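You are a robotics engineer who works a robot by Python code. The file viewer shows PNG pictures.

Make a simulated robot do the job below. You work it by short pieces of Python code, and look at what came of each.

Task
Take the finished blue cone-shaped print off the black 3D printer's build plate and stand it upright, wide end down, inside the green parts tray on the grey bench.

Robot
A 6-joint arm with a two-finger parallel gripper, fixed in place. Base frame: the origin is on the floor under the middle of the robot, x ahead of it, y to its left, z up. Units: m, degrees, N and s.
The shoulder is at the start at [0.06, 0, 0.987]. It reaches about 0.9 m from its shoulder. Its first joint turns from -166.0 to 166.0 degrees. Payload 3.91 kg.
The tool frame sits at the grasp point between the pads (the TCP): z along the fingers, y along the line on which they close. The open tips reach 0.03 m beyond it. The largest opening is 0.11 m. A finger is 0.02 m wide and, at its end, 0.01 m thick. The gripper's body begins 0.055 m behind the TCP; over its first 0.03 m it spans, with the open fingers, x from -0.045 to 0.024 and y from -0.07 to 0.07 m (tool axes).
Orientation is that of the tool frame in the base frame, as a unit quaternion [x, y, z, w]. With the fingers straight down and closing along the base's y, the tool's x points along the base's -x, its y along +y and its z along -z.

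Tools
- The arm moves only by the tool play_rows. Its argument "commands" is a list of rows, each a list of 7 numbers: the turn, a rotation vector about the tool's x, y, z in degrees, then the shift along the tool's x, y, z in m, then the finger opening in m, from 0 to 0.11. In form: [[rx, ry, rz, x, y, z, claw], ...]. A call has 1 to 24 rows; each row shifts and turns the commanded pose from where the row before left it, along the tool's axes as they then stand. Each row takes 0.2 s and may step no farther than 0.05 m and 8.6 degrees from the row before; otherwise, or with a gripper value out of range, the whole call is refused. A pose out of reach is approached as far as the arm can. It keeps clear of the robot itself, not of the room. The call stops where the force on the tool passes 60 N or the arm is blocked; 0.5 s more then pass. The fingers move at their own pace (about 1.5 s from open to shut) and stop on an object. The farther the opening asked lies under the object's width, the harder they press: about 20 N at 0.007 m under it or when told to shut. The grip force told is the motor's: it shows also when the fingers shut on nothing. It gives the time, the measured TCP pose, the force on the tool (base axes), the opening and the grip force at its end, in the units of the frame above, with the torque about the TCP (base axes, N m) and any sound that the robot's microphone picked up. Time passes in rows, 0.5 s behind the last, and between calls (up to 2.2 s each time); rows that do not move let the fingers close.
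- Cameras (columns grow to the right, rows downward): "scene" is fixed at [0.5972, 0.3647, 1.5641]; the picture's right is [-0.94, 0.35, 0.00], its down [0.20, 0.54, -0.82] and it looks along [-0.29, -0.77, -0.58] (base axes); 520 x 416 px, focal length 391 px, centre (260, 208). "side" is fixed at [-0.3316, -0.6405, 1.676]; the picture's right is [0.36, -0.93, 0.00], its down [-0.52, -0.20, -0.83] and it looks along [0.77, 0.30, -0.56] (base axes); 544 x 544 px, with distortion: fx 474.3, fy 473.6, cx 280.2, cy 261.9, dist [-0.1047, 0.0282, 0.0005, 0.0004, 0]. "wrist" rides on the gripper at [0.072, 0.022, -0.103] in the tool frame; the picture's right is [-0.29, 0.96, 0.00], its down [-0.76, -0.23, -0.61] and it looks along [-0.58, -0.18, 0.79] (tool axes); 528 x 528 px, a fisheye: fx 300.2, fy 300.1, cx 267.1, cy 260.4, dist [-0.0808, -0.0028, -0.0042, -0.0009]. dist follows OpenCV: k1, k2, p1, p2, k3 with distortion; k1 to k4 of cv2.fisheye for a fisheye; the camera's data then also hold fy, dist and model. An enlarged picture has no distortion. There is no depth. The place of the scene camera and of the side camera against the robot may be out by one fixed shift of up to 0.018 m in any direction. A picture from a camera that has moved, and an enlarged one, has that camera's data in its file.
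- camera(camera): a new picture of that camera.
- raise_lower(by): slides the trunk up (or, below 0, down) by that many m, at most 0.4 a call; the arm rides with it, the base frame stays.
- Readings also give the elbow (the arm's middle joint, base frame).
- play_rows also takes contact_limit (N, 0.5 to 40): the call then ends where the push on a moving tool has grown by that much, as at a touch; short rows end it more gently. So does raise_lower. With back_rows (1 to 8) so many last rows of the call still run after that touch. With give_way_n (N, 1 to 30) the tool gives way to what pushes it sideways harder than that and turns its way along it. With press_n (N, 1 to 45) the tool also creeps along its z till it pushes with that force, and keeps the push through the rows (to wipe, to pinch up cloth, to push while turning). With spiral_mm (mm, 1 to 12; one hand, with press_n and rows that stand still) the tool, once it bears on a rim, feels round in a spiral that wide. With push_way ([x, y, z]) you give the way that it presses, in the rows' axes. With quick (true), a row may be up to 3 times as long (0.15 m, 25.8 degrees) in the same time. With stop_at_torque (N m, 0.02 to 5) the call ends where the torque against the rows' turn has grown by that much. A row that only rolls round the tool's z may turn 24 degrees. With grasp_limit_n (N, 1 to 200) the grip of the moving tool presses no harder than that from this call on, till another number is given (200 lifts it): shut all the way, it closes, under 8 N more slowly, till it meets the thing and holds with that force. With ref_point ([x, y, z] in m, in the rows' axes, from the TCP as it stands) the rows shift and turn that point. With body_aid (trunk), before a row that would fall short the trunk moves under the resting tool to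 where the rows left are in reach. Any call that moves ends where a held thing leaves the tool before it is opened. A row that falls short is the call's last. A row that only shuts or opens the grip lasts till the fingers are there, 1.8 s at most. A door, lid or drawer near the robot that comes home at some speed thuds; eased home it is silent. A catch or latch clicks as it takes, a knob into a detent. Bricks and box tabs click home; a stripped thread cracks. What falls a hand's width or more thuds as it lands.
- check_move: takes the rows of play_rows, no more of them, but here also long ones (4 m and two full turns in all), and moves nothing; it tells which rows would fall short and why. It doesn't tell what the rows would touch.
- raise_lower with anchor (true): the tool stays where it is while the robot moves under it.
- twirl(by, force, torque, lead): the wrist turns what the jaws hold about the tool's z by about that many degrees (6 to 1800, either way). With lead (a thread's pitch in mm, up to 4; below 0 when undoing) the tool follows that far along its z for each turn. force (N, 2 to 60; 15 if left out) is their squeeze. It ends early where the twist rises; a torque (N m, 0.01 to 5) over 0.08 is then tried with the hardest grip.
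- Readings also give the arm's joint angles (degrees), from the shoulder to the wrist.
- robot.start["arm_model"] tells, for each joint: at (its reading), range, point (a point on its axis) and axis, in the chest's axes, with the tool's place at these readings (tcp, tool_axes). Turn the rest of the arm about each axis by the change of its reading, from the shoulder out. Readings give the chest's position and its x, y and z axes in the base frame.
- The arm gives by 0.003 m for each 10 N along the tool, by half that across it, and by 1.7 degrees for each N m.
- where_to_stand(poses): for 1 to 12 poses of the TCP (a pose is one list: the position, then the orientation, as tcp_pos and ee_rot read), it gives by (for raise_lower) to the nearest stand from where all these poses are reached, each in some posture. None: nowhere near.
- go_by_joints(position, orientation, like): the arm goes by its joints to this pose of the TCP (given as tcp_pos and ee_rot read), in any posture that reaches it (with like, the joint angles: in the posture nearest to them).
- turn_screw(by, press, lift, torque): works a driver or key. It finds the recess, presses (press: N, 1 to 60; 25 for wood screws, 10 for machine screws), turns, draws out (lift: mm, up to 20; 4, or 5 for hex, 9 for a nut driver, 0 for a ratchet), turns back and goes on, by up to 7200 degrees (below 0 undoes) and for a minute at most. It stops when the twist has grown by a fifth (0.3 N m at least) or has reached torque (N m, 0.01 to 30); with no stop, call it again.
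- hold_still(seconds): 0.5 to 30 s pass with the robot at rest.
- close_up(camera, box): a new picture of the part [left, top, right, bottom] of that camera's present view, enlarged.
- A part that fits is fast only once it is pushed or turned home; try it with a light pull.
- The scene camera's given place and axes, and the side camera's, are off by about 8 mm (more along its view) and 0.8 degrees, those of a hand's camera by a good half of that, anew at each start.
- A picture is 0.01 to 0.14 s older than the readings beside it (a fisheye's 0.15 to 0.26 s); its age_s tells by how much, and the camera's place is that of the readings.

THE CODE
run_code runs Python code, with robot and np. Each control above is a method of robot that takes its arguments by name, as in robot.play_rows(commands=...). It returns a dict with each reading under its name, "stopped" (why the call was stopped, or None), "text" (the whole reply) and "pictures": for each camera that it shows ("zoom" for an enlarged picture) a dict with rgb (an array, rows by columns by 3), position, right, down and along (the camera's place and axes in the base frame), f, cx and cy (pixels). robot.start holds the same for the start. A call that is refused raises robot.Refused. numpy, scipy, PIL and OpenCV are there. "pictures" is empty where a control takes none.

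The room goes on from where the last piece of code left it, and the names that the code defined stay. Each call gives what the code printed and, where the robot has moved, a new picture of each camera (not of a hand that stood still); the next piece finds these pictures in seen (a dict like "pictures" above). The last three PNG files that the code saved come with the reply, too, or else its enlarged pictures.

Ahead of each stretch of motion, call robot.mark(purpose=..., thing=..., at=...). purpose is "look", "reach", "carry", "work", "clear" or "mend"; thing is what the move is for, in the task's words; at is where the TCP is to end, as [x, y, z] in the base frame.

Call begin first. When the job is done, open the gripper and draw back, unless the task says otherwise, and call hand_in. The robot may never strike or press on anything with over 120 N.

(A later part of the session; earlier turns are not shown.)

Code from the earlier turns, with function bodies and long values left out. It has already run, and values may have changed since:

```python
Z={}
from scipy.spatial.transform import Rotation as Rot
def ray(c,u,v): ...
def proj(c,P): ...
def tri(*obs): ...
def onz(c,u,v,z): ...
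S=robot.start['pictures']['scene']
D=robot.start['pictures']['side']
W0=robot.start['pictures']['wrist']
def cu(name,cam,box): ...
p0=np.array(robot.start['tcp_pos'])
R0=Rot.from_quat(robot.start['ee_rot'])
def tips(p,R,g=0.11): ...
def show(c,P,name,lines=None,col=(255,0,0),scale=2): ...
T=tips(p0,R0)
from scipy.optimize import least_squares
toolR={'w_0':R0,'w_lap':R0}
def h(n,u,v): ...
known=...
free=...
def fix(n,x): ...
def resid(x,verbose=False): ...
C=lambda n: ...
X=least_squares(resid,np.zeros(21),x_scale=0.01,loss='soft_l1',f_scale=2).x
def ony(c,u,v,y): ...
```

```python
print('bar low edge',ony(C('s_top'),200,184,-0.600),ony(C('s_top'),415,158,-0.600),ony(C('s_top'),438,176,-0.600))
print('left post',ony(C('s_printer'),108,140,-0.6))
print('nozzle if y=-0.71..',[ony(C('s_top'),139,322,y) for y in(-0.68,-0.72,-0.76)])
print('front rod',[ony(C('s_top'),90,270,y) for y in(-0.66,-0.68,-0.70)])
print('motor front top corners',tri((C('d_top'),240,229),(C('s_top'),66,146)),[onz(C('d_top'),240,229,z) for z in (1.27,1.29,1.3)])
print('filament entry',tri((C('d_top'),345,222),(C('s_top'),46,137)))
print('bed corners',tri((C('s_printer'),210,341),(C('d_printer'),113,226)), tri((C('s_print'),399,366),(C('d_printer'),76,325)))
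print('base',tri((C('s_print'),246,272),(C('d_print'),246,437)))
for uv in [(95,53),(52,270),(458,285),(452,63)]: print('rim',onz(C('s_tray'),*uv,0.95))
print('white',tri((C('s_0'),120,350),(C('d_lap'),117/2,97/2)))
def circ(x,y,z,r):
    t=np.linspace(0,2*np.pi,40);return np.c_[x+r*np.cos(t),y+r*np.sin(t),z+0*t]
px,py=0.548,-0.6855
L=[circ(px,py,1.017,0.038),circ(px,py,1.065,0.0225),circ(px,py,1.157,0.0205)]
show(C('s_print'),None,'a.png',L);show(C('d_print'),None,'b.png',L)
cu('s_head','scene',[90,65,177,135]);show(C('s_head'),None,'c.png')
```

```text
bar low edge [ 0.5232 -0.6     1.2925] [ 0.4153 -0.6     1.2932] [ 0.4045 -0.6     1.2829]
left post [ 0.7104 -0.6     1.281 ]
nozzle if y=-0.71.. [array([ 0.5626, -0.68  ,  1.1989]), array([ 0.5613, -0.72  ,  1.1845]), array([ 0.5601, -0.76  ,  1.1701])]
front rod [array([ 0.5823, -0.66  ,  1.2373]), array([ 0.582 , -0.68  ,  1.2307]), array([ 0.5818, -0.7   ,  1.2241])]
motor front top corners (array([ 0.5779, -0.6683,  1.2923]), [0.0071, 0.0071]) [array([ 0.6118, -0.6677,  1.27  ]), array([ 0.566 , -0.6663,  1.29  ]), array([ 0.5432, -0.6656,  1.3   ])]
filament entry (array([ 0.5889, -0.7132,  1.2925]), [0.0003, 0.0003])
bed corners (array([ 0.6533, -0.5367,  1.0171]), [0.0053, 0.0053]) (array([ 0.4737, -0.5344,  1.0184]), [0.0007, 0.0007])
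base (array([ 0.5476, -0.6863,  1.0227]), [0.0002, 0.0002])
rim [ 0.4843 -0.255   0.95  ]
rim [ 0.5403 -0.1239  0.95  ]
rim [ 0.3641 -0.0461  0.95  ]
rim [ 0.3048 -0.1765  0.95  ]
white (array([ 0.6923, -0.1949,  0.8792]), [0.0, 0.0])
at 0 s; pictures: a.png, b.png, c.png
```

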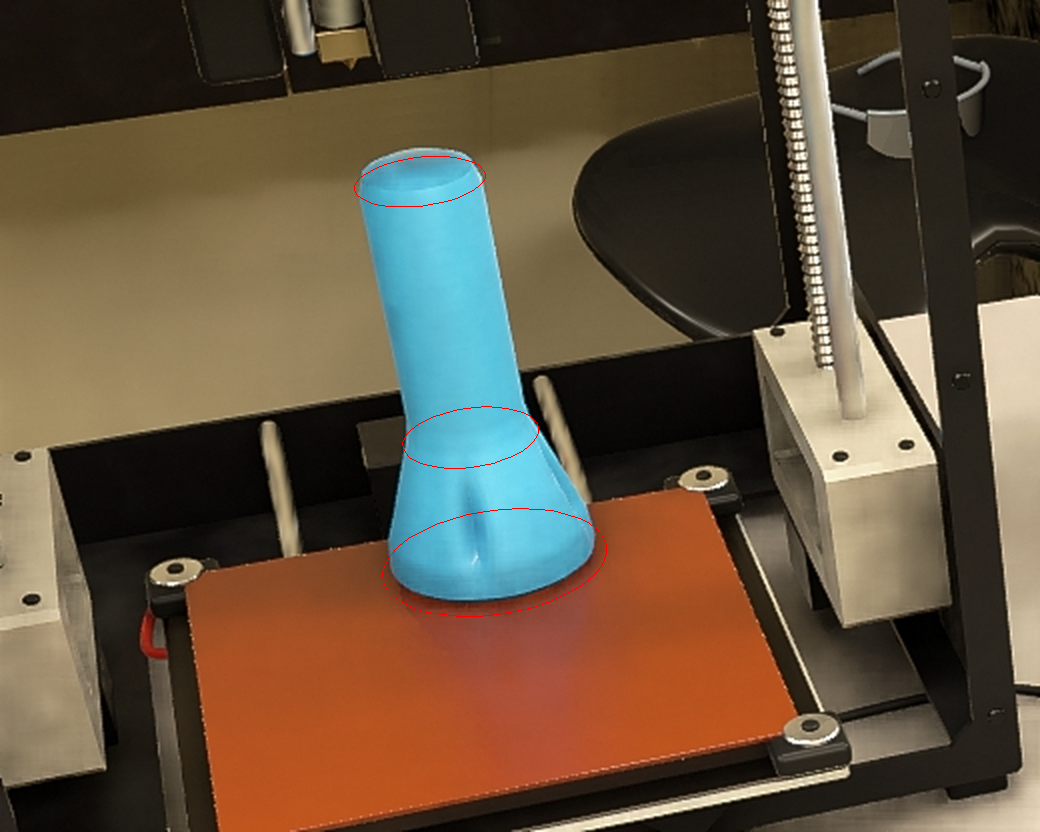

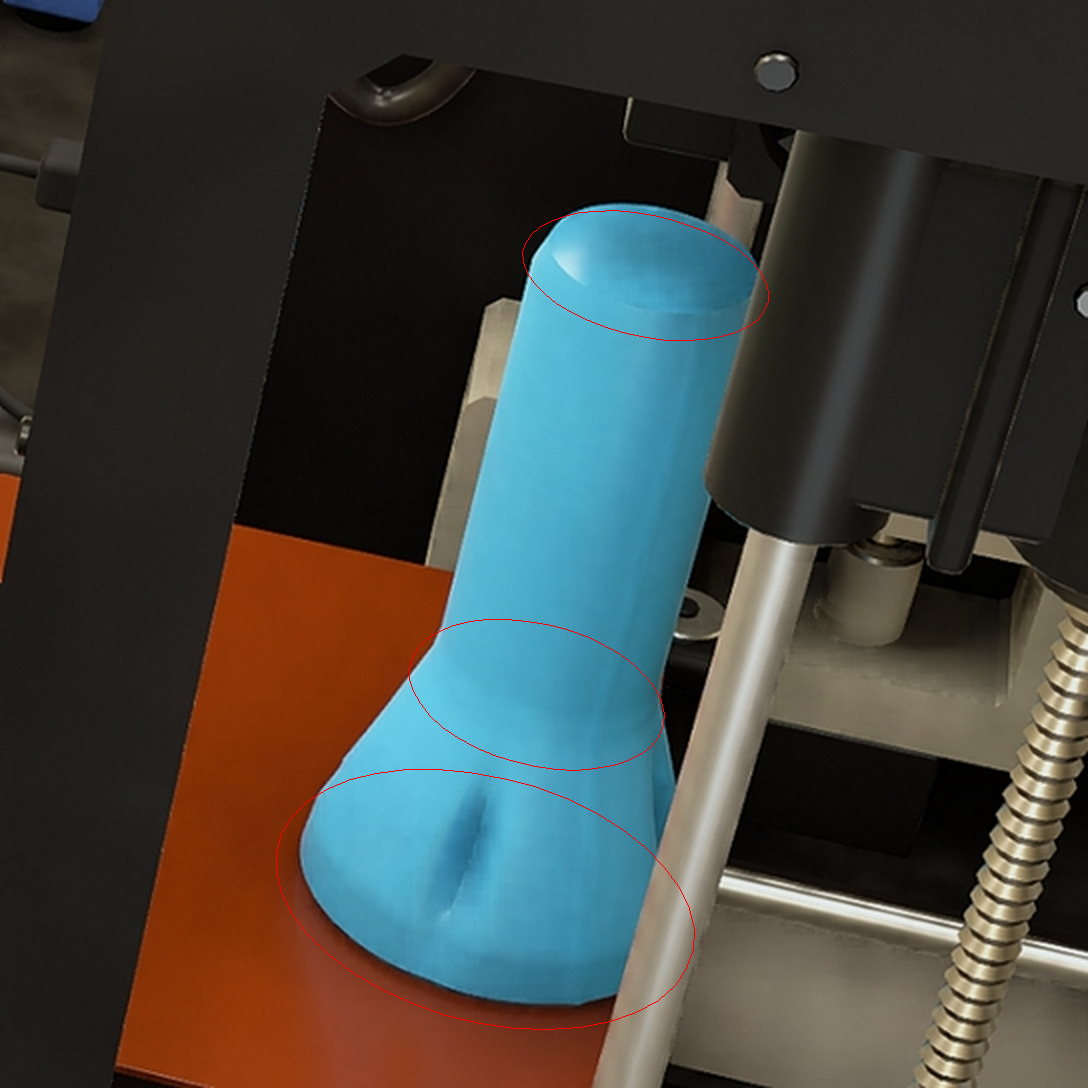

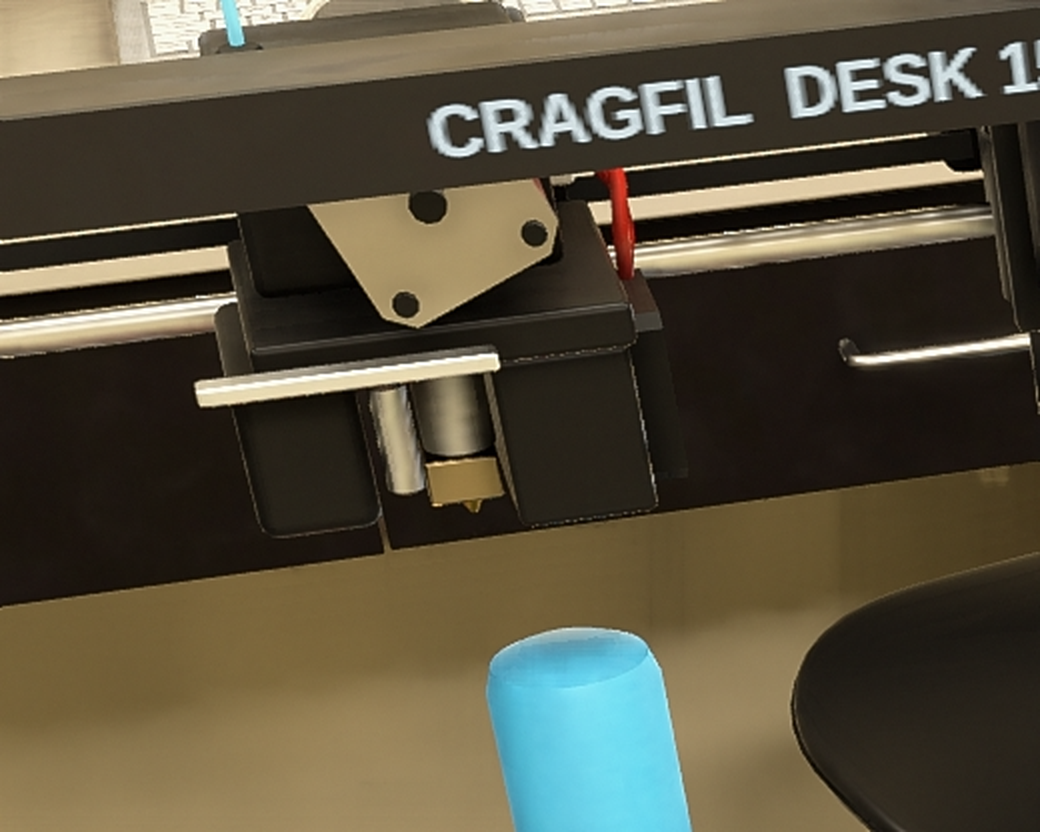

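```python
AM=robot.start['arm_model'];q0=np.array(AM['at']);chest0=np.array(robot.start['chest position'])
def fk(q,dz=0):
    Rm=np.eye(3);t=np.zeros(3);pts=[]
    for i in range(7):
        p=np.array(AM['point'][i]);a=np.array(AM['axis'][i]);pts.append(Rm@p+t)
        if not a.any():continue
        Q=Rot.from_rotvec(a/np.linalg.norm(a)*np.radians(q[i]-q0[i])).as_matrix()
        t=t+Rm@(p-Q@p);Rm=Rm@Q
    off=chest0+[0,0,dz]
    return Rm@AM['tcp']+t+off,Rot.from_matrix(Rm@np.array(AM['tool_axes']).T),np.array(pts)+off
idx=[0,1,3,4,5,6]
def ik(p,R,qs,dz=0):
    def f(x):
        q=np.zeros(7);q[idx]=x;a,b,_=fk(q,dz);return np.r_[a-p,0.3*(b*R.inv()).as_rotvec()]
    s=least_squares(f,np.array(qs)[idx]);q=np.zeros(7);q[idx]=s.x;return q,np.linalg.norm(s.fun)
def ori(head,pitch,up=True):
    hd,pt=np.radians([head,pitch]);z=np.array([np.cos(hd)*np.cos(pt),np.sin(hd)*np.cos(pt),-np.sin(pt)])
    x=np.array([0,0,1.])-z*z[2];x/=np.linalg.norm(x)
    if not up:x=-x
    return Rot.from_matrix(np.c_[x,np.cross(z,x),z])
np.set_printoptions(precision=3,suppress=True,linewidth=160)
G=np.array([0.548,-0.6855,1.12]);TR=np.array([0.423,-0.150,0.985])
for dz in(0,0.08,0.16):
  for hd in(-65,-70,-75):
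    for pt in(15,20):
        R=ori(hd,pt);hz=np.array([np.cos(np.radians(hd)),np.sin(np.radians(hd)),0])
        q,e=ik(G,R,[50,60,0,30,-40,30,-140],dz);q1,e1=ik(G-0.18*hz,R,q+[0,-20,0,50,-60,0,60],dz);q2,e2=ik(TR,R,q1,dz)
        print(dz,hd,pt,q.round(),round(e,4),q1.round(),q2.round())
print('camera housing',tri((C('d_hand'),90,280),(dict(position=p0+R0.apply([0.072,0.022,-0.103]),right=W0['right'],down=W0['down'],along=W0['along'],f=1,cx=0,cy=0),0,0)))
def box(lo,hi,p,R):
    c=np.array([[x,y,z] for x in(lo[0],hi[0]) for y in (lo[1],hi[1]) for z in (lo[2],hi[2])]);c=p+R.apply(c)
    return [[c[i],c[j]] for i in range(8) for j in range(i+1,8) if bin(i^j).count('1')==1]
L=box([-0.045,-0.015,-0.115],[-0.024,0.015,-0.07],p0,R0)+box([-0.024,-0.06,-0.105],[0.024,0.06,-0.055],p0,R0)+box([0.06,0.0,-0.14],[0.105,0.045,-0.09],p0,R0)
show(C('s_hand'),None,'a.png',L);show(C('d_hand'),None,'b.png',L)
```

```text
0 -65 15 [  52.   63.    0.   23.  -35.   23. -144.] 0.0 [  46.   32.    0.   77. -100.   18.  -74.] [ -6.  23.   0. 123. -97.  67. -35.]
0 -65 20 [  52.   65.    0.   16.  -24.   32. -154.] 0.0 [ 47.  32.   0.  74. -75.  18. -99.] [ -5.  20.   0. 122. -93.  62. -41.]
0 -70 15 [  50.   65.    0.   20.  -44.   28. -135.] 0.0 [ 43.  34.   0.  74. -93.  26. -79.] [ -7.  25.   0. 120. -92.  70. -37.]
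0 -70 20 [  50.   67.    0.   13.  -33.   36. -146.] 0.0 [ 43.  34.   0.  72. -75.  26. -96.] [ -6.  22.   0. 119. -88.  66. -42.]
0 -75 15 [  49.   67.    0.   15.  -49.   35. -129.] 0.0 [ 40.  36.   0.  70. -88.  34. -82.] [ -7.  27.   0. 117. -87.  73. -38.]
0 -75 20 [  49.   70.    0.    7.  -38.   42. -140.] 0.0 [ 40.  36.   0.  68. -74.  34. -95.] [ -6.  24.   0. 116. -83.  69. -43.]
0.08 -65 15 [  52.   65.    0.   32.  -59.   15. -119.] 0.0 [  46.   38.    0.   83. -129.   23.  -44.] [  -6.   39.    0.  123. -104.   70.  -18.]
0.08 -65 20 [  52.   66.    0.   28.  -38.   21. -139.] 0.0 [  47.   37.    0.   81. -111.   19.  -61.] [  -5.   36.    0.  123. -102.   64.  -22.]
0.08 -70 15 [  50.   67.    0.   30.  -64.   21. -112.] 0.0 [  43.   40.    0.   80. -114.   29.  -55.] [ -7.  40.   0. 120. -97.  71. -20.]
0.08 -70 20 [  50.   67.    0.   25.  -47.   26. -129.] 0.0 [  43.   39.    0.   78. -100.   26.  -69.] [ -6.  37.   0. 120. -95.  66. -24.]
0.08 -75 15 [  49.   68.    0.   26.  -66.   28. -109.] 0.0 [  40.   42.    0.   76. -104.   35.  -63.] [ -7.  41.   0. 117. -91.  73. -23.]
0.08 -75 20 [  49.   69.    0.   22.  -51.   32. -124.] 0.0 [ 40.  41.   0.  74. -92.  33. -74.] [ -6.  38.   0. 117. -89.  68. -27.]
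0.16 -65 15 [ 52.  71.   0.  35. -93.  13. -83.] 0.0 [  46.   47.    0.   85. -144.   31.  -27.] [  -6.   56.    0.  120. -108.   74.   -4.]
0.16 -65 20 [  52.   71.    0.   33.  -60.   14. -116.] 0.0 [  47.   45.    0.   84. -135.   25.  -36.] [  -5.   52.    0.  121. -108.   68.   -7.]
0.16 -70 15 [ 50.  72.   0.  33. -87.  19. -87.] 0.0 [  43.   48.    0.   82. -129.   35.  -38.] [  -7.   56.    0.  117. -101.   74.   -7.]
0.16 -70 20 [  50.   72.    0.   31.  -65.   21. -109.] 0.0 [  43.   47.    0.   81. -119.   29.  -47.] [  -6.   53.    0.  118. -101.   68.  -10.]
0.16 -75 15 [ 49.  73.   0.  30. -83.  26. -90.] 0.0 [  40.   50.    0.   78. -117.   39.  -47.] [ -7.  56.   0. 114. -95.  74. -10.]
0.16 -75 20 [  49.   73.    0.   27.  -66.   27. -107.] 0.0 [  40.   49.    0.   77. -107.   34.  -56.] [ -6.  53.   0. 115. -94.  69. -13.]
camera housing (array([-0.05 , -0.299,  1.379]), [0.0015, 0.0015])
at 0 s; pictures: a.png, b.png
```

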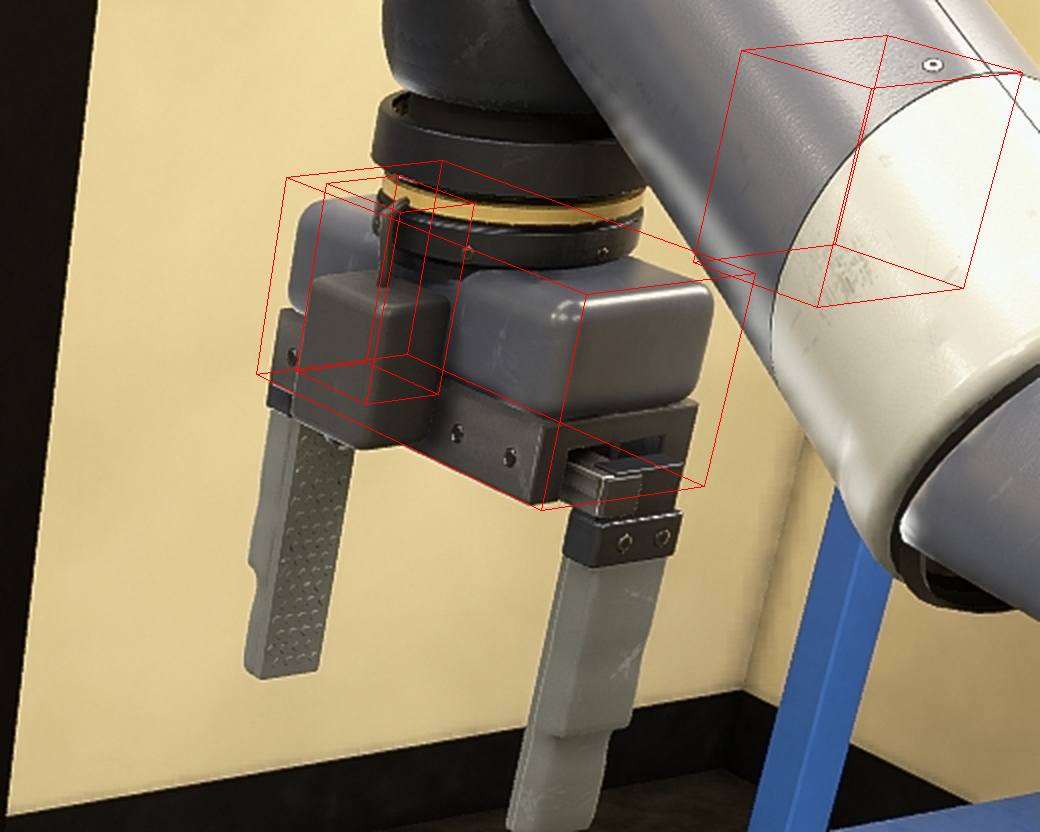

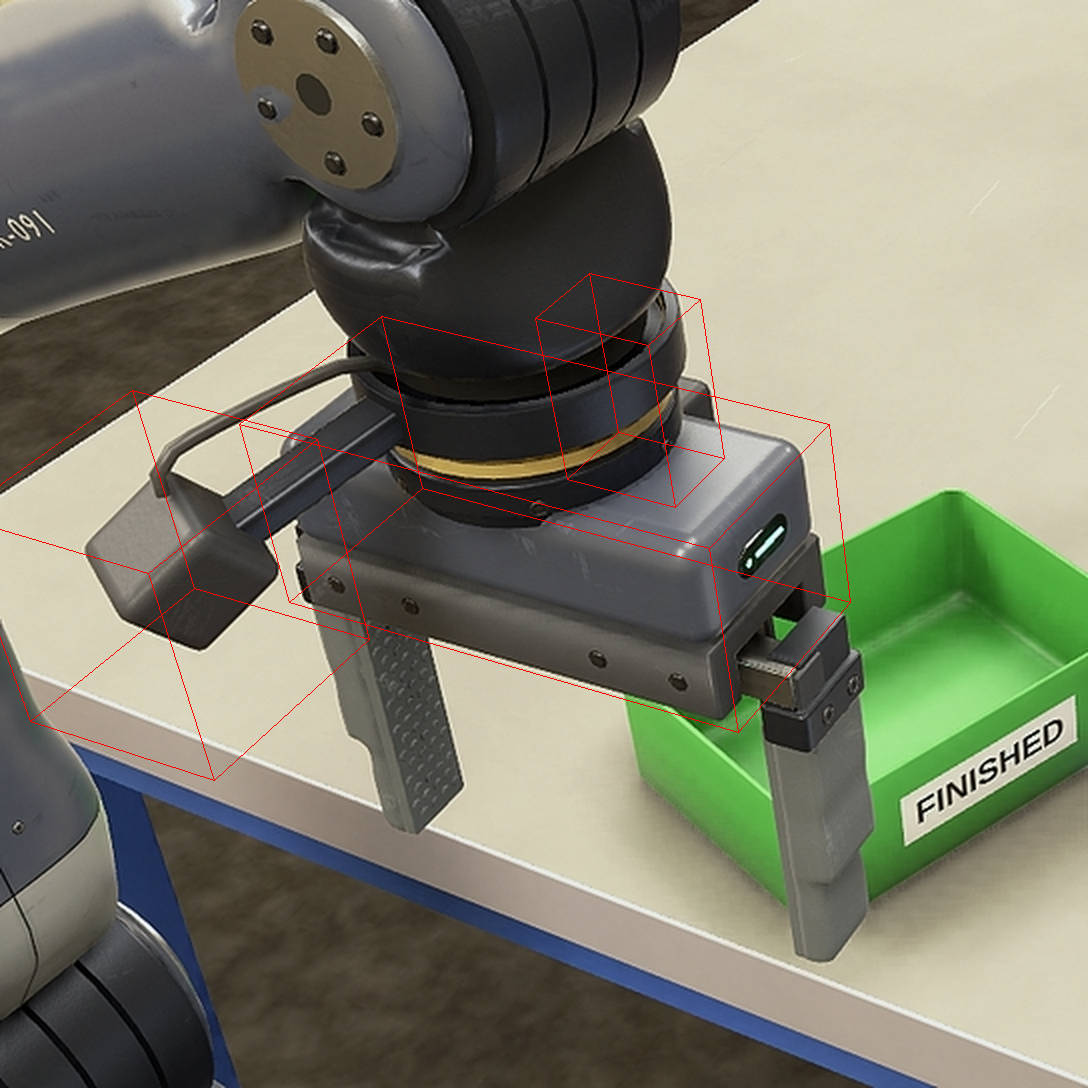

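```python
print('fan corner',tri((C('s_head'),380/2,520/2),(C('d_print'),627/2,140/2)),tri((C('s_head'),657/2,508/2),(C('d_print'),627/2,140/2)))
RG=ori(-70,15);hz=np.array([np.cos(np.radians(-70)),np.sin(np.radians(-70)),0])
AX=np.array([0.548,-0.6855,1.125])
G=AX-0.005*hz
PRE=G-0.15*hz
def ease(n,a=0.25):
    t=(np.arange(n)+0.5)/n;v=np.minimum(1,np.minimum(t,1-t)/a);v=np.sin(v*np.pi/2)
    return np.cumsum(v)/v.sum()
def bez(P,s):
    P=[np.array(p,float) for p in P]
    while len(P)>1:P=[a+(b-a)*s for a,b in zip(P,P[1:])]
    return P[0]
def rows_from(p,R,poses):
    out=[]
    for p2,R2,g in poses:
        out.append([float(v) for v in np.r_[np.degrees((R.inv()*R2).as_rotvec()),R.inv().apply(p2-p),g]]);p,R=p2,R2
    return out
rv=(R0.inv()*RG).as_rotvec();print(np.degrees(np.linalg.norm(rv)))
ctrl=[p0,np.array([0.33,-0.40,1.15]),PRE]
poses=[(bez(ctrl,s),R0*Rot.from_rotvec(rv*s),0.11-0.03*s) for s in ease(20)]
rows=rows_from(p0,R0,poses)
q=q0.copy()
for (p,R,g),r in zip(poses,rows):
    q,e=ik(p,R,q);print(p,q.round(),round(e,4),'wrist',fk(q)[2][5],round(np.linalg.norm(r[:3]),1),round(np.linalg.norm(r[3:6]),3))
print(robot.check_move(commands=rows)['text'])
print(robot.check_move(commands=rows+rows_from(PRE,RG,[(G,RG,0.08),(PRE+[0,0,0.012],RG,0.08),(TR+[0,0,0.12],RG,0.08),(TR,RG,0.08)]))['text'])
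```

```text
fan corner (array([ 0.574, -0.683,  1.184]), [0.0154, 0.0154]) (array([ 0.524, -0.676,  1.196]), [0.0003, 0.0003])
125.81928259754307
[ 0.035 -0.325  1.262] [ 94.   6.   0.  59.  -0. 114. -95.] 0.0 wrist [ 0.037 -0.322  1.467] 1.2 0.006
[ 0.052 -0.329  1.256] [ 91.   5.   0.  61.  -2. 111. -95.] 0.0 wrist [ 0.058 -0.319  1.46 ] 3.5 0.018
[ 0.077 -0.336  1.246] [ 85.   4.   0.  64.  -4. 106. -94.] 0.0 wrist [ 0.089 -0.315  1.45 ] 5.4 0.028
[ 0.108 -0.345  1.235] [ 78.   3.   0.  67.  -8. 100. -92.] 0.0 wrist [ 0.128 -0.309  1.436] 6.8 0.034
[ 0.141 -0.356  1.223] [ 71.   3.   0.  70. -12.  94. -91.] 0.0 wrist [ 0.167 -0.302  1.419] 7.6 0.037
[ 0.174 -0.367  1.212] [ 64.   4.   0.  72. -16.  89. -90.] 0.0 wrist [ 0.204 -0.296  1.402] 7.7 0.037
[ 0.206 -0.378  1.201] [ 59.   6.   0.  74. -21.  83. -89.] 0.0 wrist [ 0.238 -0.291  1.383] 7.7 0.036
[ 0.237 -0.39   1.191] [ 54.   8.   0.  75. -26.  78. -89.] 0.0 wrist [ 0.269 -0.286  1.364] 7.7 0.035
[ 0.267 -0.403  1.181] [ 50.  10.   0.  76. -31.  73. -88.] 0.0 wrist [ 0.297 -0.283  1.345] 7.7 0.034
[ 0.296 -0.416  1.172] [ 47.  12.   0.  77. -36.  67. -88.] 0.0 wrist [ 0.322 -0.281  1.325] 7.7 0.033
[ 0.324 -0.429  1.164] [ 45.  15.   0.  77. -41.  62. -89.] 0.0 wrist [ 0.344 -0.282  1.305] 7.7 0.032
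[ 0.351 -0.443  1.157] [ 43.  18.   0.  77. -46.  57. -89.] 0.0 wrist [ 0.363 -0.284  1.285] 7.7 0.031
[ 0.377 -0.458  1.15 ] [ 42.  21.   0.  77. -52.  52. -89.] 0.0 wrist [ 0.379 -0.288  1.266] 7.7 0.03
[ 0.402 -0.472  1.144] [ 42.  24.   0.  76. -57.  47. -89.] 0.0 wrist [ 0.393 -0.295  1.247] 7.7 0.03
[ 0.425 -0.488  1.138] [ 42.  27.   0.  75. -64.  42. -89.] 0.0 wrist [ 0.404 -0.305  1.228] 7.7 0.029
[ 0.448 -0.503  1.133] [ 42.  30.   0.  74. -70.  36. -89.] 0.0 wrist [ 0.413 -0.317  1.211] 7.6 0.028
[ 0.468 -0.518  1.13 ] [ 43.  33.   0.  72. -77.  32. -88.] 0.0 wrist [ 0.42  -0.33   1.197] 6.8 0.025
[ 0.483 -0.53   1.127] [ 43.  35.   0.  70. -82.  28. -87.] 0.0 wrist [ 0.424 -0.342  1.187] 5.4 0.019
[ 0.492 -0.537  1.125] [ 44.  36.   0.  69. -86.  26. -86.] 0.0 wrist [ 0.427 -0.351  1.18 ] 3.5 0.012
[ 0.495 -0.54   1.125] [ 44.  37.   0.  69. -87.  25. -86.] 0.0 wrist [ 0.427 -0.354  1.178] 1.2 0.004
every row is in reach
every row is in reach
at 0 s; pictures: scene, wrist, side
```

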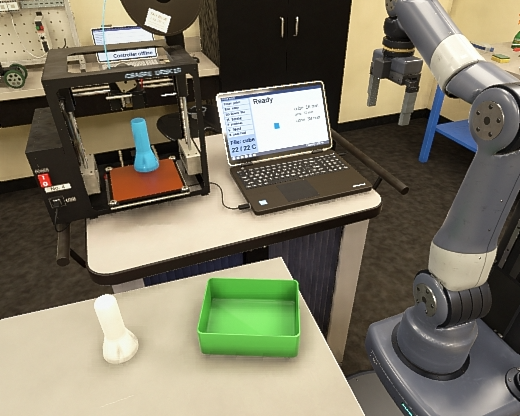

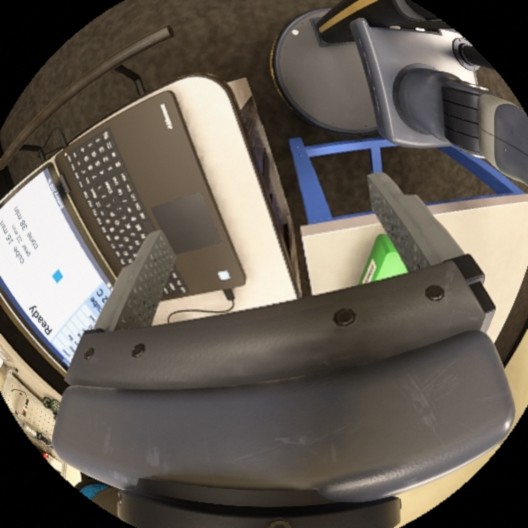

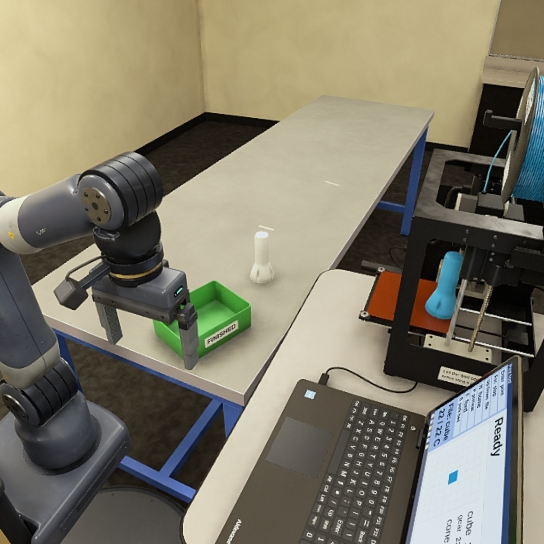

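```python
rA=rows_from(p0,R0,[(G,RG,0.08)])
rB=[list(rA[0][:3])+[float(v) for v in RG.inv().apply(G-p0)]+[0.08]]
print(robot.check_move(commands=rA)['text']);print(robot.check_move(commands=rB)['text'])
print('A under other convention ends at',p0+RG.apply(rA[0][3:6]),' B under mine',p0+R0.apply(rB[0][3:6]))
p,R=p0.copy(),R0
for r in rows:
    R=R*Rot.from_rotvec(np.radians(r[:3]));p=p+R.apply(r[3:6])
print('other convention end',p,PRE)
```

```text
every row is in reach
would fall short: row 1 (row 1: the arm can't take that pose from this posture; short by 0.263 m and 51.0 degrees; another posture of the arm reaches the last pose; with body_aid the robot looks for a place from which the rows are in reach)
A under other convention ends at [ 0.364 -0.204  0.728]  B under mine [ 0.03  -0.689  0.735]
other convention end [ 0.506 -0.507  1.116] [ 0.495 -0.54   1.125]
at 0 s; pictures: scene, wrist, side
```

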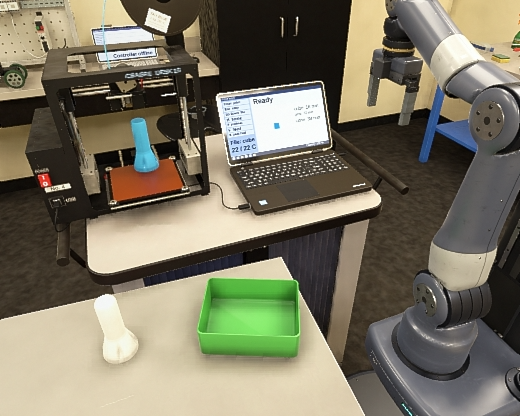

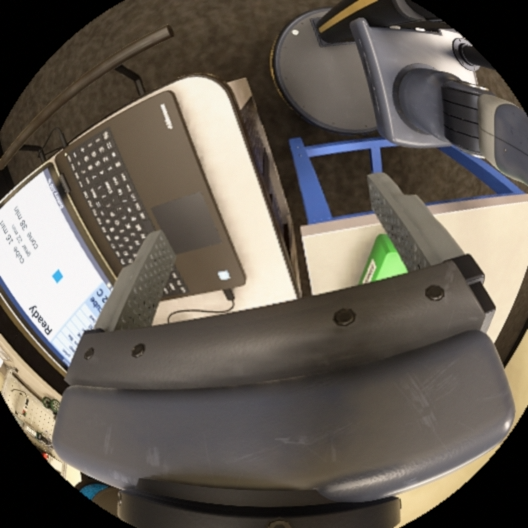

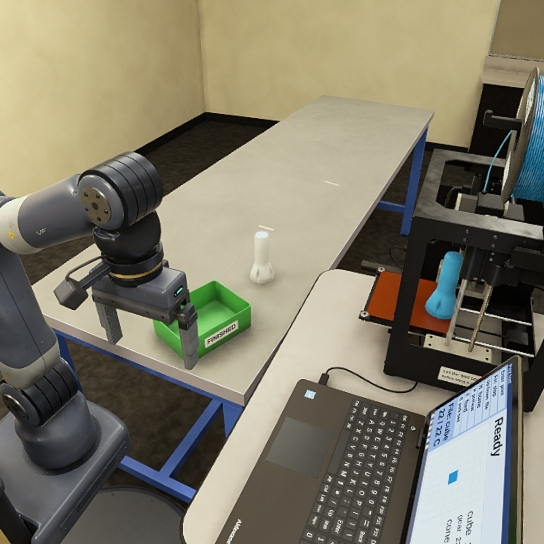

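```python
robot.mark(purpose='reach',thing='blue cone-shaped print',at=[float(v) for v in G])
r=robot.play_rows(commands=rows);print(r['text']);print(PRE,RG.as_quat())
```

```text
time_s: 5.0
tcp_pos: [0.4964, -0.5383, 1.1247]
ee_rot: [0.651, -0.456, 0.498, 0.348]
force: [0.0, -0.5, 0.4]
ft_torque: [-0.03, 0.0, -0.03]
finger_gap: 0.0807
gripper_force: 0.1
joint angles: [43.8, 36.7, 0.0, 68.6, -86.7, 25.1, -86.3]
elbow: [0.2002, -0.1319, 1.296]
joints allow a turn about the tool's z of: [260.0, -80.0]
trunk travel left (down, up): [-0.427, 0.163]
chest position: [0.0011, 0.0006, 0.9864]
chest axes: [[1.0, 0.0, -0.0006], [0.0, 1.0, 0.0005], [0.0006, -0.0005, 1.0]]
[ 0.495 -0.54   1.125] [ 0.65  -0.455  0.499  0.349]
at 5 s; pictures: scene, wrist, side
```

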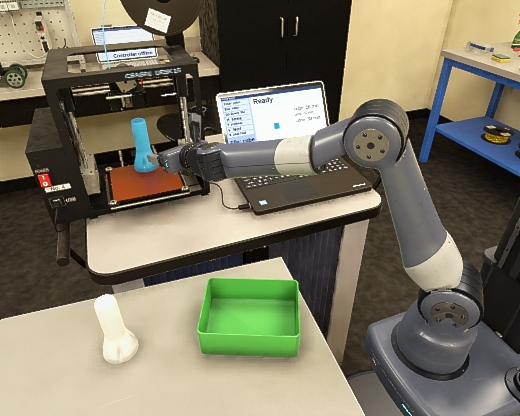

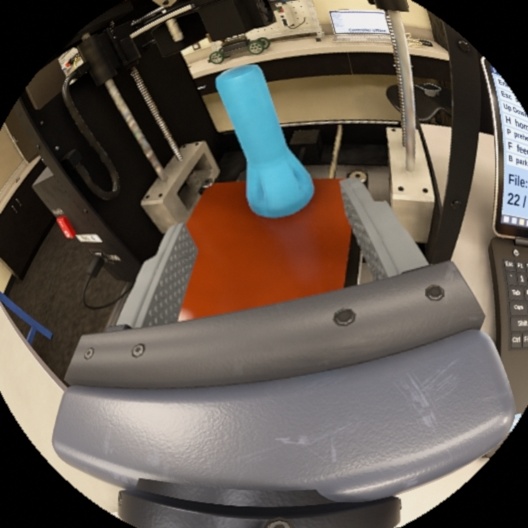

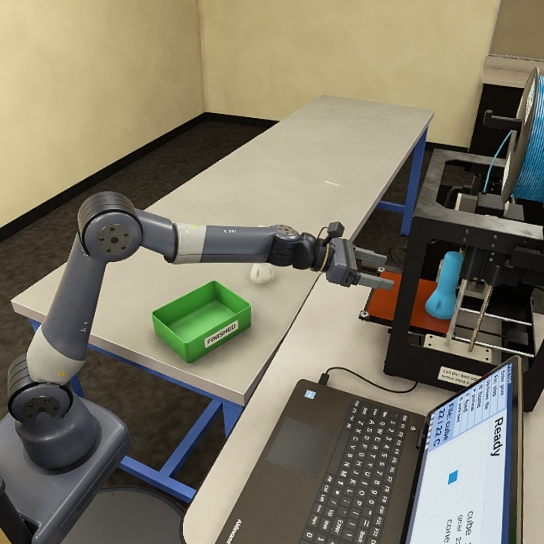

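```python
np.set_printoptions(precision=4)
p1=np.array(r['tcp_pos']);R1=Rot.from_quat(r['ee_rot'])
Z['w_1']=seen['wrist'];toolR['w_1']=R1
cu('w_1z','wrist',[130,0,400,270]);toolR['w_1z']=R1
cu('d_1','side',[315,210,415,310]);cu('s_1','scene',[125,110,215,182])
L=[circ(px,py,1.021,0.034),circ(px,py,1.07,0.0195),circ(px,py,1.157,0.019)]
T1=tips(p1,R1,0.0807)
show(C('w_1z'),T1,'a.png',L);show(C('d_1'),T1,'b.png');show(C('s_1'),T1,'c.png',L)
```

```text
at 5 s; pictures: a.png, b.png, c.png
```

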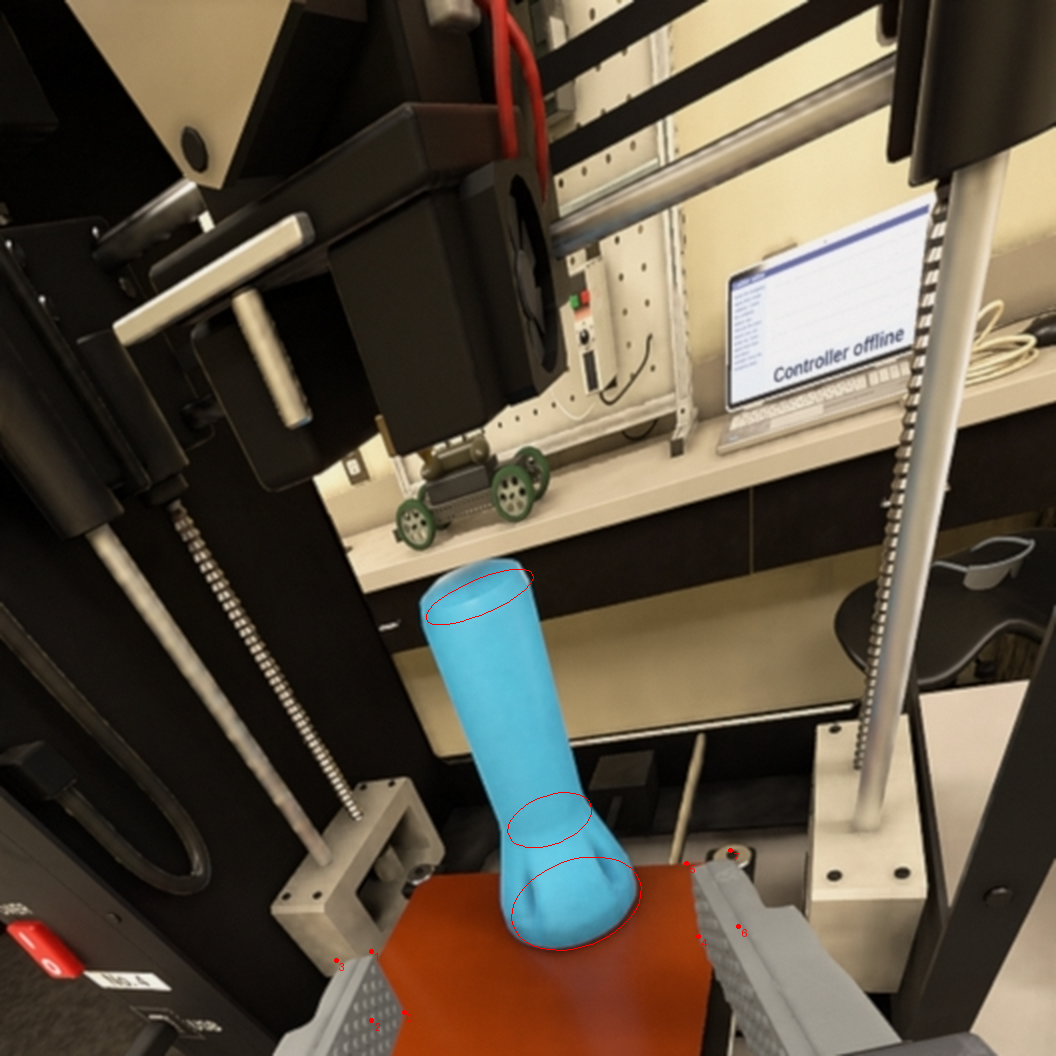

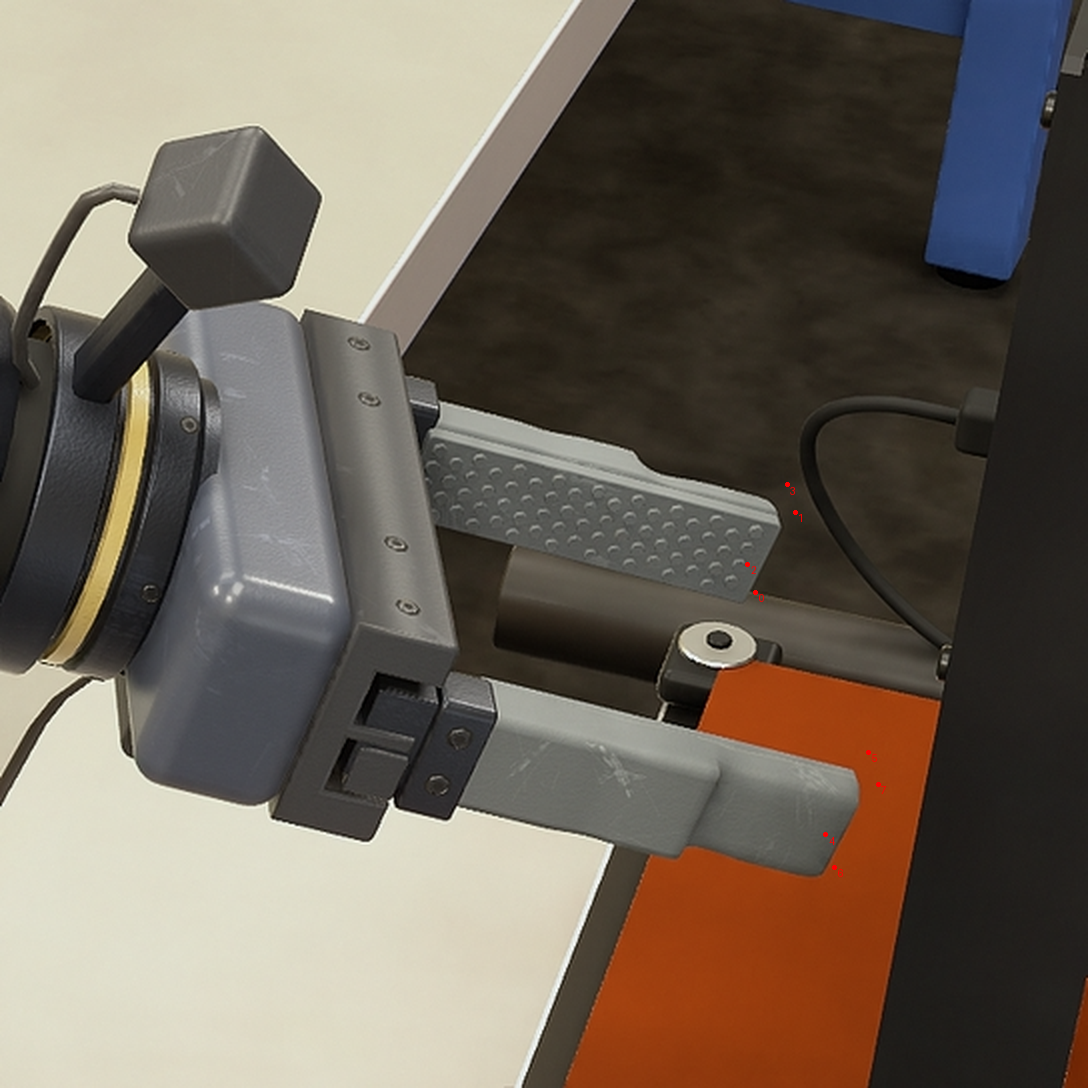

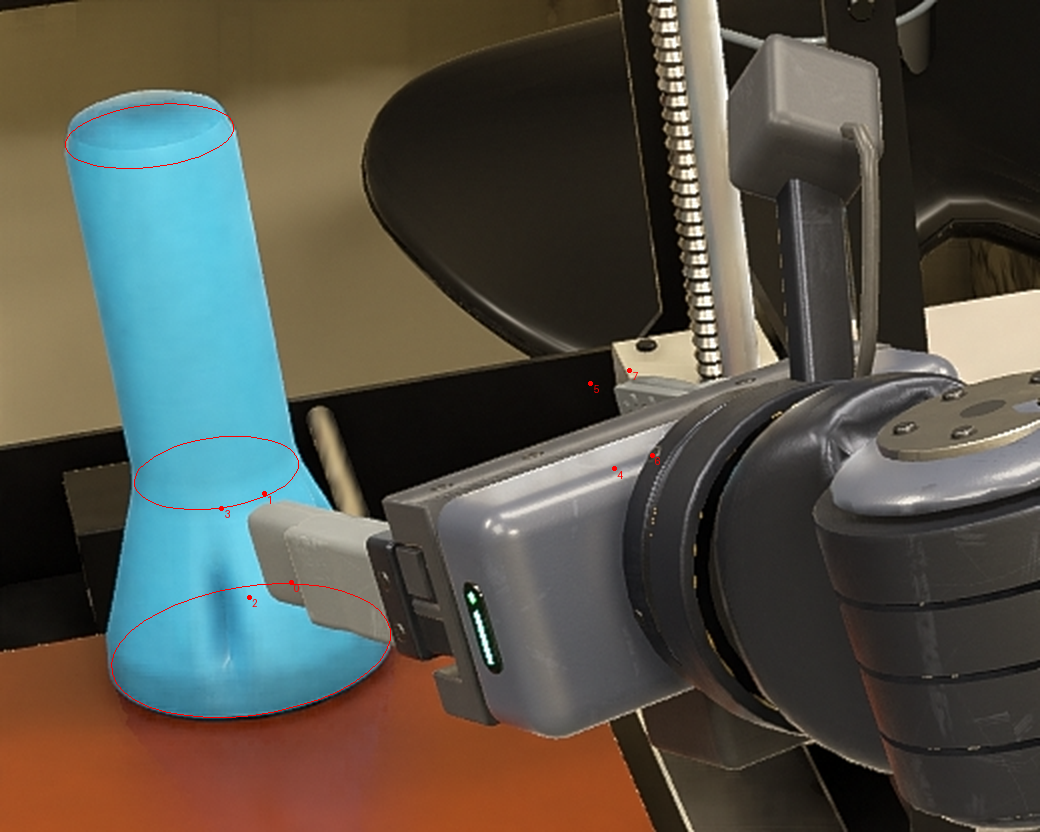

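```python
known+= [(T1[1],[h('d_1',782,521),h('s_1',288,501),h('w_1z',376,953)]),(T1[0],[h('d_1',744,602),h('w_1z',406,1010)]),(T1[5],[h('s_1',615,387),h('w_1z',692,866),h('d_1',853,765)])]
free['top'].append(h('w_1z',474,583))
free['scr4']=[('s_print',705/2,475/2),h('w_1z',734,855)]
free['blk1']=[('s_print',840/2,456/2),h('w_1z',835,876)]
free['blk2']=[('s_print',907/2,444/2),h('w_1z',902,873)]
free['blk3']=[('s_print',778/2,331/2),h('w_1z',835,729)]
free['blk4']=[('s_print',32/2,599/2),h('w_1z',322,896)]
free['mot']=[h('s_head',405,304),h('w_1z',194,149)]
free['plateR']=[h('s_head',497,354),h('w_1z',297,215)]
free['plateL']=[h('s_head',195,385),h('w_1z',114,325)]
free['fan']=[h('s_head',657,508),h('d_print',627,140),h('w_1z',488,424)]
X=least_squares(resid,X,x_scale=0.01,loss='soft_l1',f_scale=2).x
print(X.reshape(-1,3));_=resid(X,True)
print('base',tri((C('s_print'),246,272),(C('d_print'),246,437),(C('w_1z'),569/2,897/2)))
print('housing',tri((C('s_1'),803/2,118/2),(C('d_1'),226/2,217/2)))
```

```text
[[ 0.0014 -0.0007  0.0045]
 [ 0.0006 -0.0083 -0.0094]
 [-0.0006  0.0005 -0.0003]
 [-0.0099 -0.0067 -0.0027]
 [-0.0022 -0.0003  0.0001]
 [-0.0001  0.0034 -0.0048]
 [ 0.0013 -0.0004  0.0079]]
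k [ 0.0392 -0.3788  1.2343] [np.float64(0.6), np.float64(1.2)]
k [ 0.0192 -0.3788  1.2343] [np.float64(0.6), np.float64(0.6), np.float64(0.9)]
k [ 0.0394 -0.2688  1.2339] [np.float64(0.2), np.float64(0.5), np.float64(0.7)]
k [ 0.0194 -0.2688  1.2339] [np.float64(0.3), np.float64(0.4)]
k [ 0.5451 -0.5541  1.1265] [np.float64(0.3), np.float64(1.8), np.float64(0.8)]
k [ 0.5433 -0.5492  1.1072] [np.float64(0.8), np.float64(0.4)]
k [ 0.4693 -0.5818  1.1264] [np.float64(1.8), np.float64(1.1), np.float64(1.2)]
logo [ 0.2709 -0.4782  0.9544] [np.float64(0.2), np.float64(0.5), np.float64(0.6)]
sq [ 0.1169 -0.7451  1.0518] [np.float64(0.4), np.float64(0.3), np.float64(0.6)]
pad1 [ 0.1051 -0.4528  0.9538] [np.float64(1.0), np.float64(1.7), np.float64(1.9)]
pad2 [ 0.2018 -0.4558  0.9532] [np.float64(1.0), np.float64(1.9), np.float64(2.5)]
pad3 [ 0.102  -0.5456  0.9542] [np.float64(0.6), np.float64(0.6), np.float64(0.5)]
pow [ 0.2619 -0.6808  0.9552] [np.float64(0.0), np.float64(0.0)]
scrTL [ 0.2876 -0.8011  1.1485] [np.float64(0.0), np.float64(0.0)]
scrTR [-0.0621 -0.7947  1.1485] [np.float64(0.7), np.float64(0.7)]
scr1 [ 0.658  -0.5336  1.0182] [np.float64(0.9), np.float64(0.9)]
scr2 [ 0.4733 -0.5331  1.0196] [np.float64(0.4), np.float64(0.4)]
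scr3 [ 0.6572 -0.7172  1.0184] [np.float64(0.3), np.float64(0.3)]
ftr [ 0.3925 -0.6026  1.315 ] [np.float64(0.0), np.float64(0.0)]
ftl [ 0.7374 -0.6013  1.3162] [np.float64(0.8), np.float64(0.8)]
trayA [ 0.4885 -0.2534  0.9495] [np.float64(0.2), np.float64(0.2)]
trayB [ 0.5448 -0.1237  0.9468] [np.float64(0.2), np.float64(0.2)]
bench [ 0.2793 -0.3278  0.877 ] [np.float64(1.3), np.float64(2.2), np.float64(2.1)]
top [ 0.5512 -0.6882  1.1608] [np.float64(0.8), np.float64(0.6), np.float64(1.2)]
scr4 [ 0.4725 -0.7157  1.0201] [np.float64(0.2), np.float64(0.2)]
blk1 [ 0.4296 -0.6756  1.0391] [np.float64(0.1), np.float64(0.1)]
blk2 [ 0.4058 -0.6756  1.0392] [np.float64(0.3), np.float64(0.3)]
blk3 [ 0.4294 -0.7833  1.0398] [np.float64(0.1), np.float64(0.1)]
blk4 [ 0.7009 -0.681   1.0355] [np.float64(0.7), np.float64(0.7)]
mot [ 0.5721 -0.6676  1.2512] [np.float64(0.2), np.float64(0.2)]
plateR [ 0.5554 -0.6695  1.2378] [np.float64(0.0), np.float64(0.0)]
plateL [ 0.6173 -0.6704  1.2385] [np.float64(0.5), np.float64(0.5)]
fan [ 0.5279 -0.6789  1.1961] [np.float64(0.2), np.float64(0.4), np.float64(0.4)]
base (array([ 0.552 , -0.689 ,  1.0214]), [0.0006, 0.0003, 0.0008])
housing (array([ 0.4414, -0.4607,  1.2316]), [0.0007, 0.0007])
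at 5 s; pictures: none, as the robot has not moved
```

```python
px,py=0.5515,-0.6885
G=np.array([px,py,1.125])-0.003*hz
robot.mark(purpose='reach',thing='blue cone-shaped print',at=[float(v) for v in G])
rv=(R1.inv()*RG).as_rotvec()
rows=rows_from(p1,R1,[(p1+(G-p1)*s,R1*Rot.from_rotvec(rv*s),0.08) for s in ease(10,0.35)])
r=robot.play_rows(commands=rows);print(r['text']);print(G)
```

```text
time_s: 7.9
tcp_pos: [0.55, -0.6888, 1.1261]
ee_rot: [0.65, -0.455, 0.499, 0.348]
force: [-0.2, -0.1, 0.3]
ft_torque: [-0.01, 0.01, 0.01]
finger_gap: 0.0807
gripper_force: 0.1
joint angles: [49.9, 65.3, 0.0, 17.3, -41.8, 29.8, -136.8]
elbow: [0.2661, -0.2433, 1.1676]
joints allow a turn about the tool's z of: [310.0, -30.0]
trunk travel left (down, up): [-0.427, 0.163]
chest position: [0.0013, 0.0002, 0.9864]
chest axes: [[1.0, 0.0, -0.0008], [0.0, 1.0, 0.0009], [0.0008, -0.0009, 1.0]]
[ 0.5505 -0.6857  1.125 ]
at 8 s; pictures: scene, wrist, side
```

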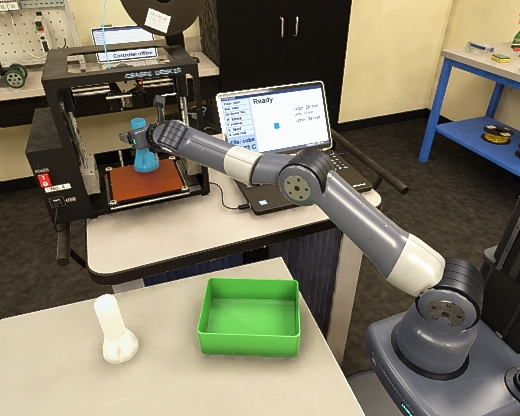

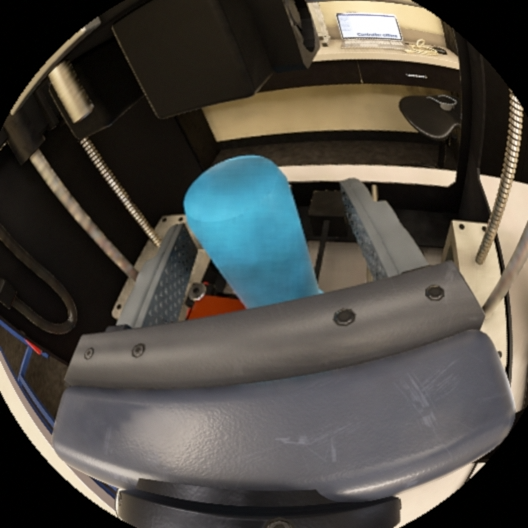

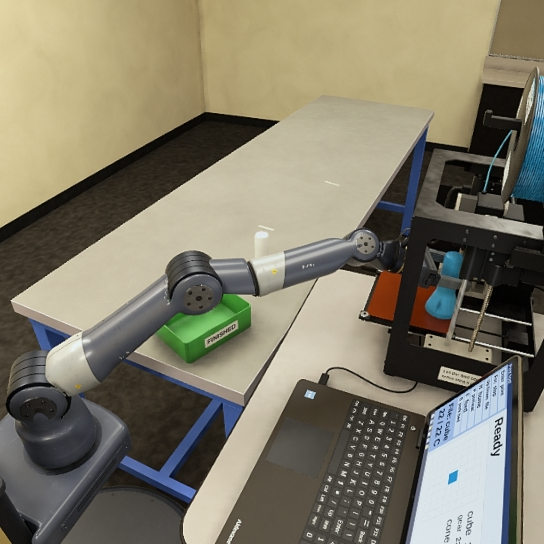

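```python
p2=np.array(r['tcp_pos']);R2=Rot.from_quat(r['ee_rot'])
Z['w_2']=seen['wrist'];toolR['w_2']=R2
L=[circ(px,py,1.125,0.0192),circ(px,py,1.156,0.019),circ(px,py,1.161,0.017)]
show(C('w_2'),np.r_[tips(p2,R2,0.0807),[p2]],'a.png',L)
print(R2.inv().apply(np.array([px,py,p2[2]])-p2))
```

```text
[ 0.0001 -0.0015  0.0002]
at 8 s; pictures: a.png
```

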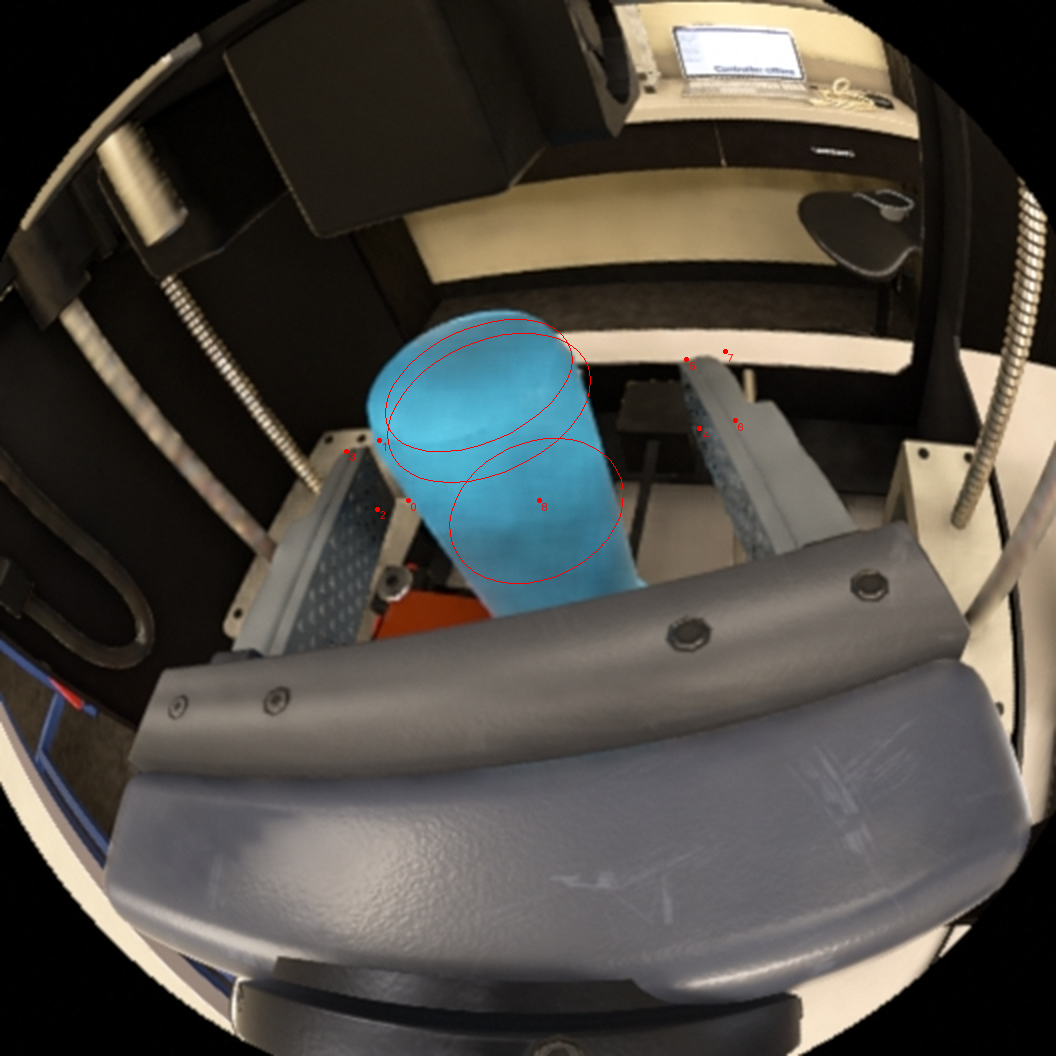

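```python
r=robot.play_rows(commands=[[0,0,0,0,-0.002,0,0.06],[0,0,0,0,0,0,0.029],[0,0,0,0,0,0,0.029]]);print(r['text'])
```

```text
time_s: 9.2
tcp_pos: [0.5518, -0.6871, 1.1254]
ee_rot: [0.65, -0.455, 0.498, 0.348]
force: [0.4, -0.2, 0.4]
mean force: [-0.16, 0.22, -0.01]
ft_torque: [0.01, 0.02, -0.01]
finger_gap: 0.0379
gripper_force: 16.6
joint angles: [49.7, 65.2, 0.0, 17.5, -42.0, 29.9, -136.6]
elbow: [0.2646, -0.243, 1.1677]
joints allow a turn about the tool's z of: [310.0, -30.0]
trunk travel left (down, up): [-0.427, 0.163]
chest position: [0.0013, 0.0002, 0.9864]
chest axes: [[1.0, 0.0, -0.0008], [0.0, 1.0, 0.0009], [0.0008, -0.0009, 1.0]]
at 9 s; pictures: scene, wrist, side
```

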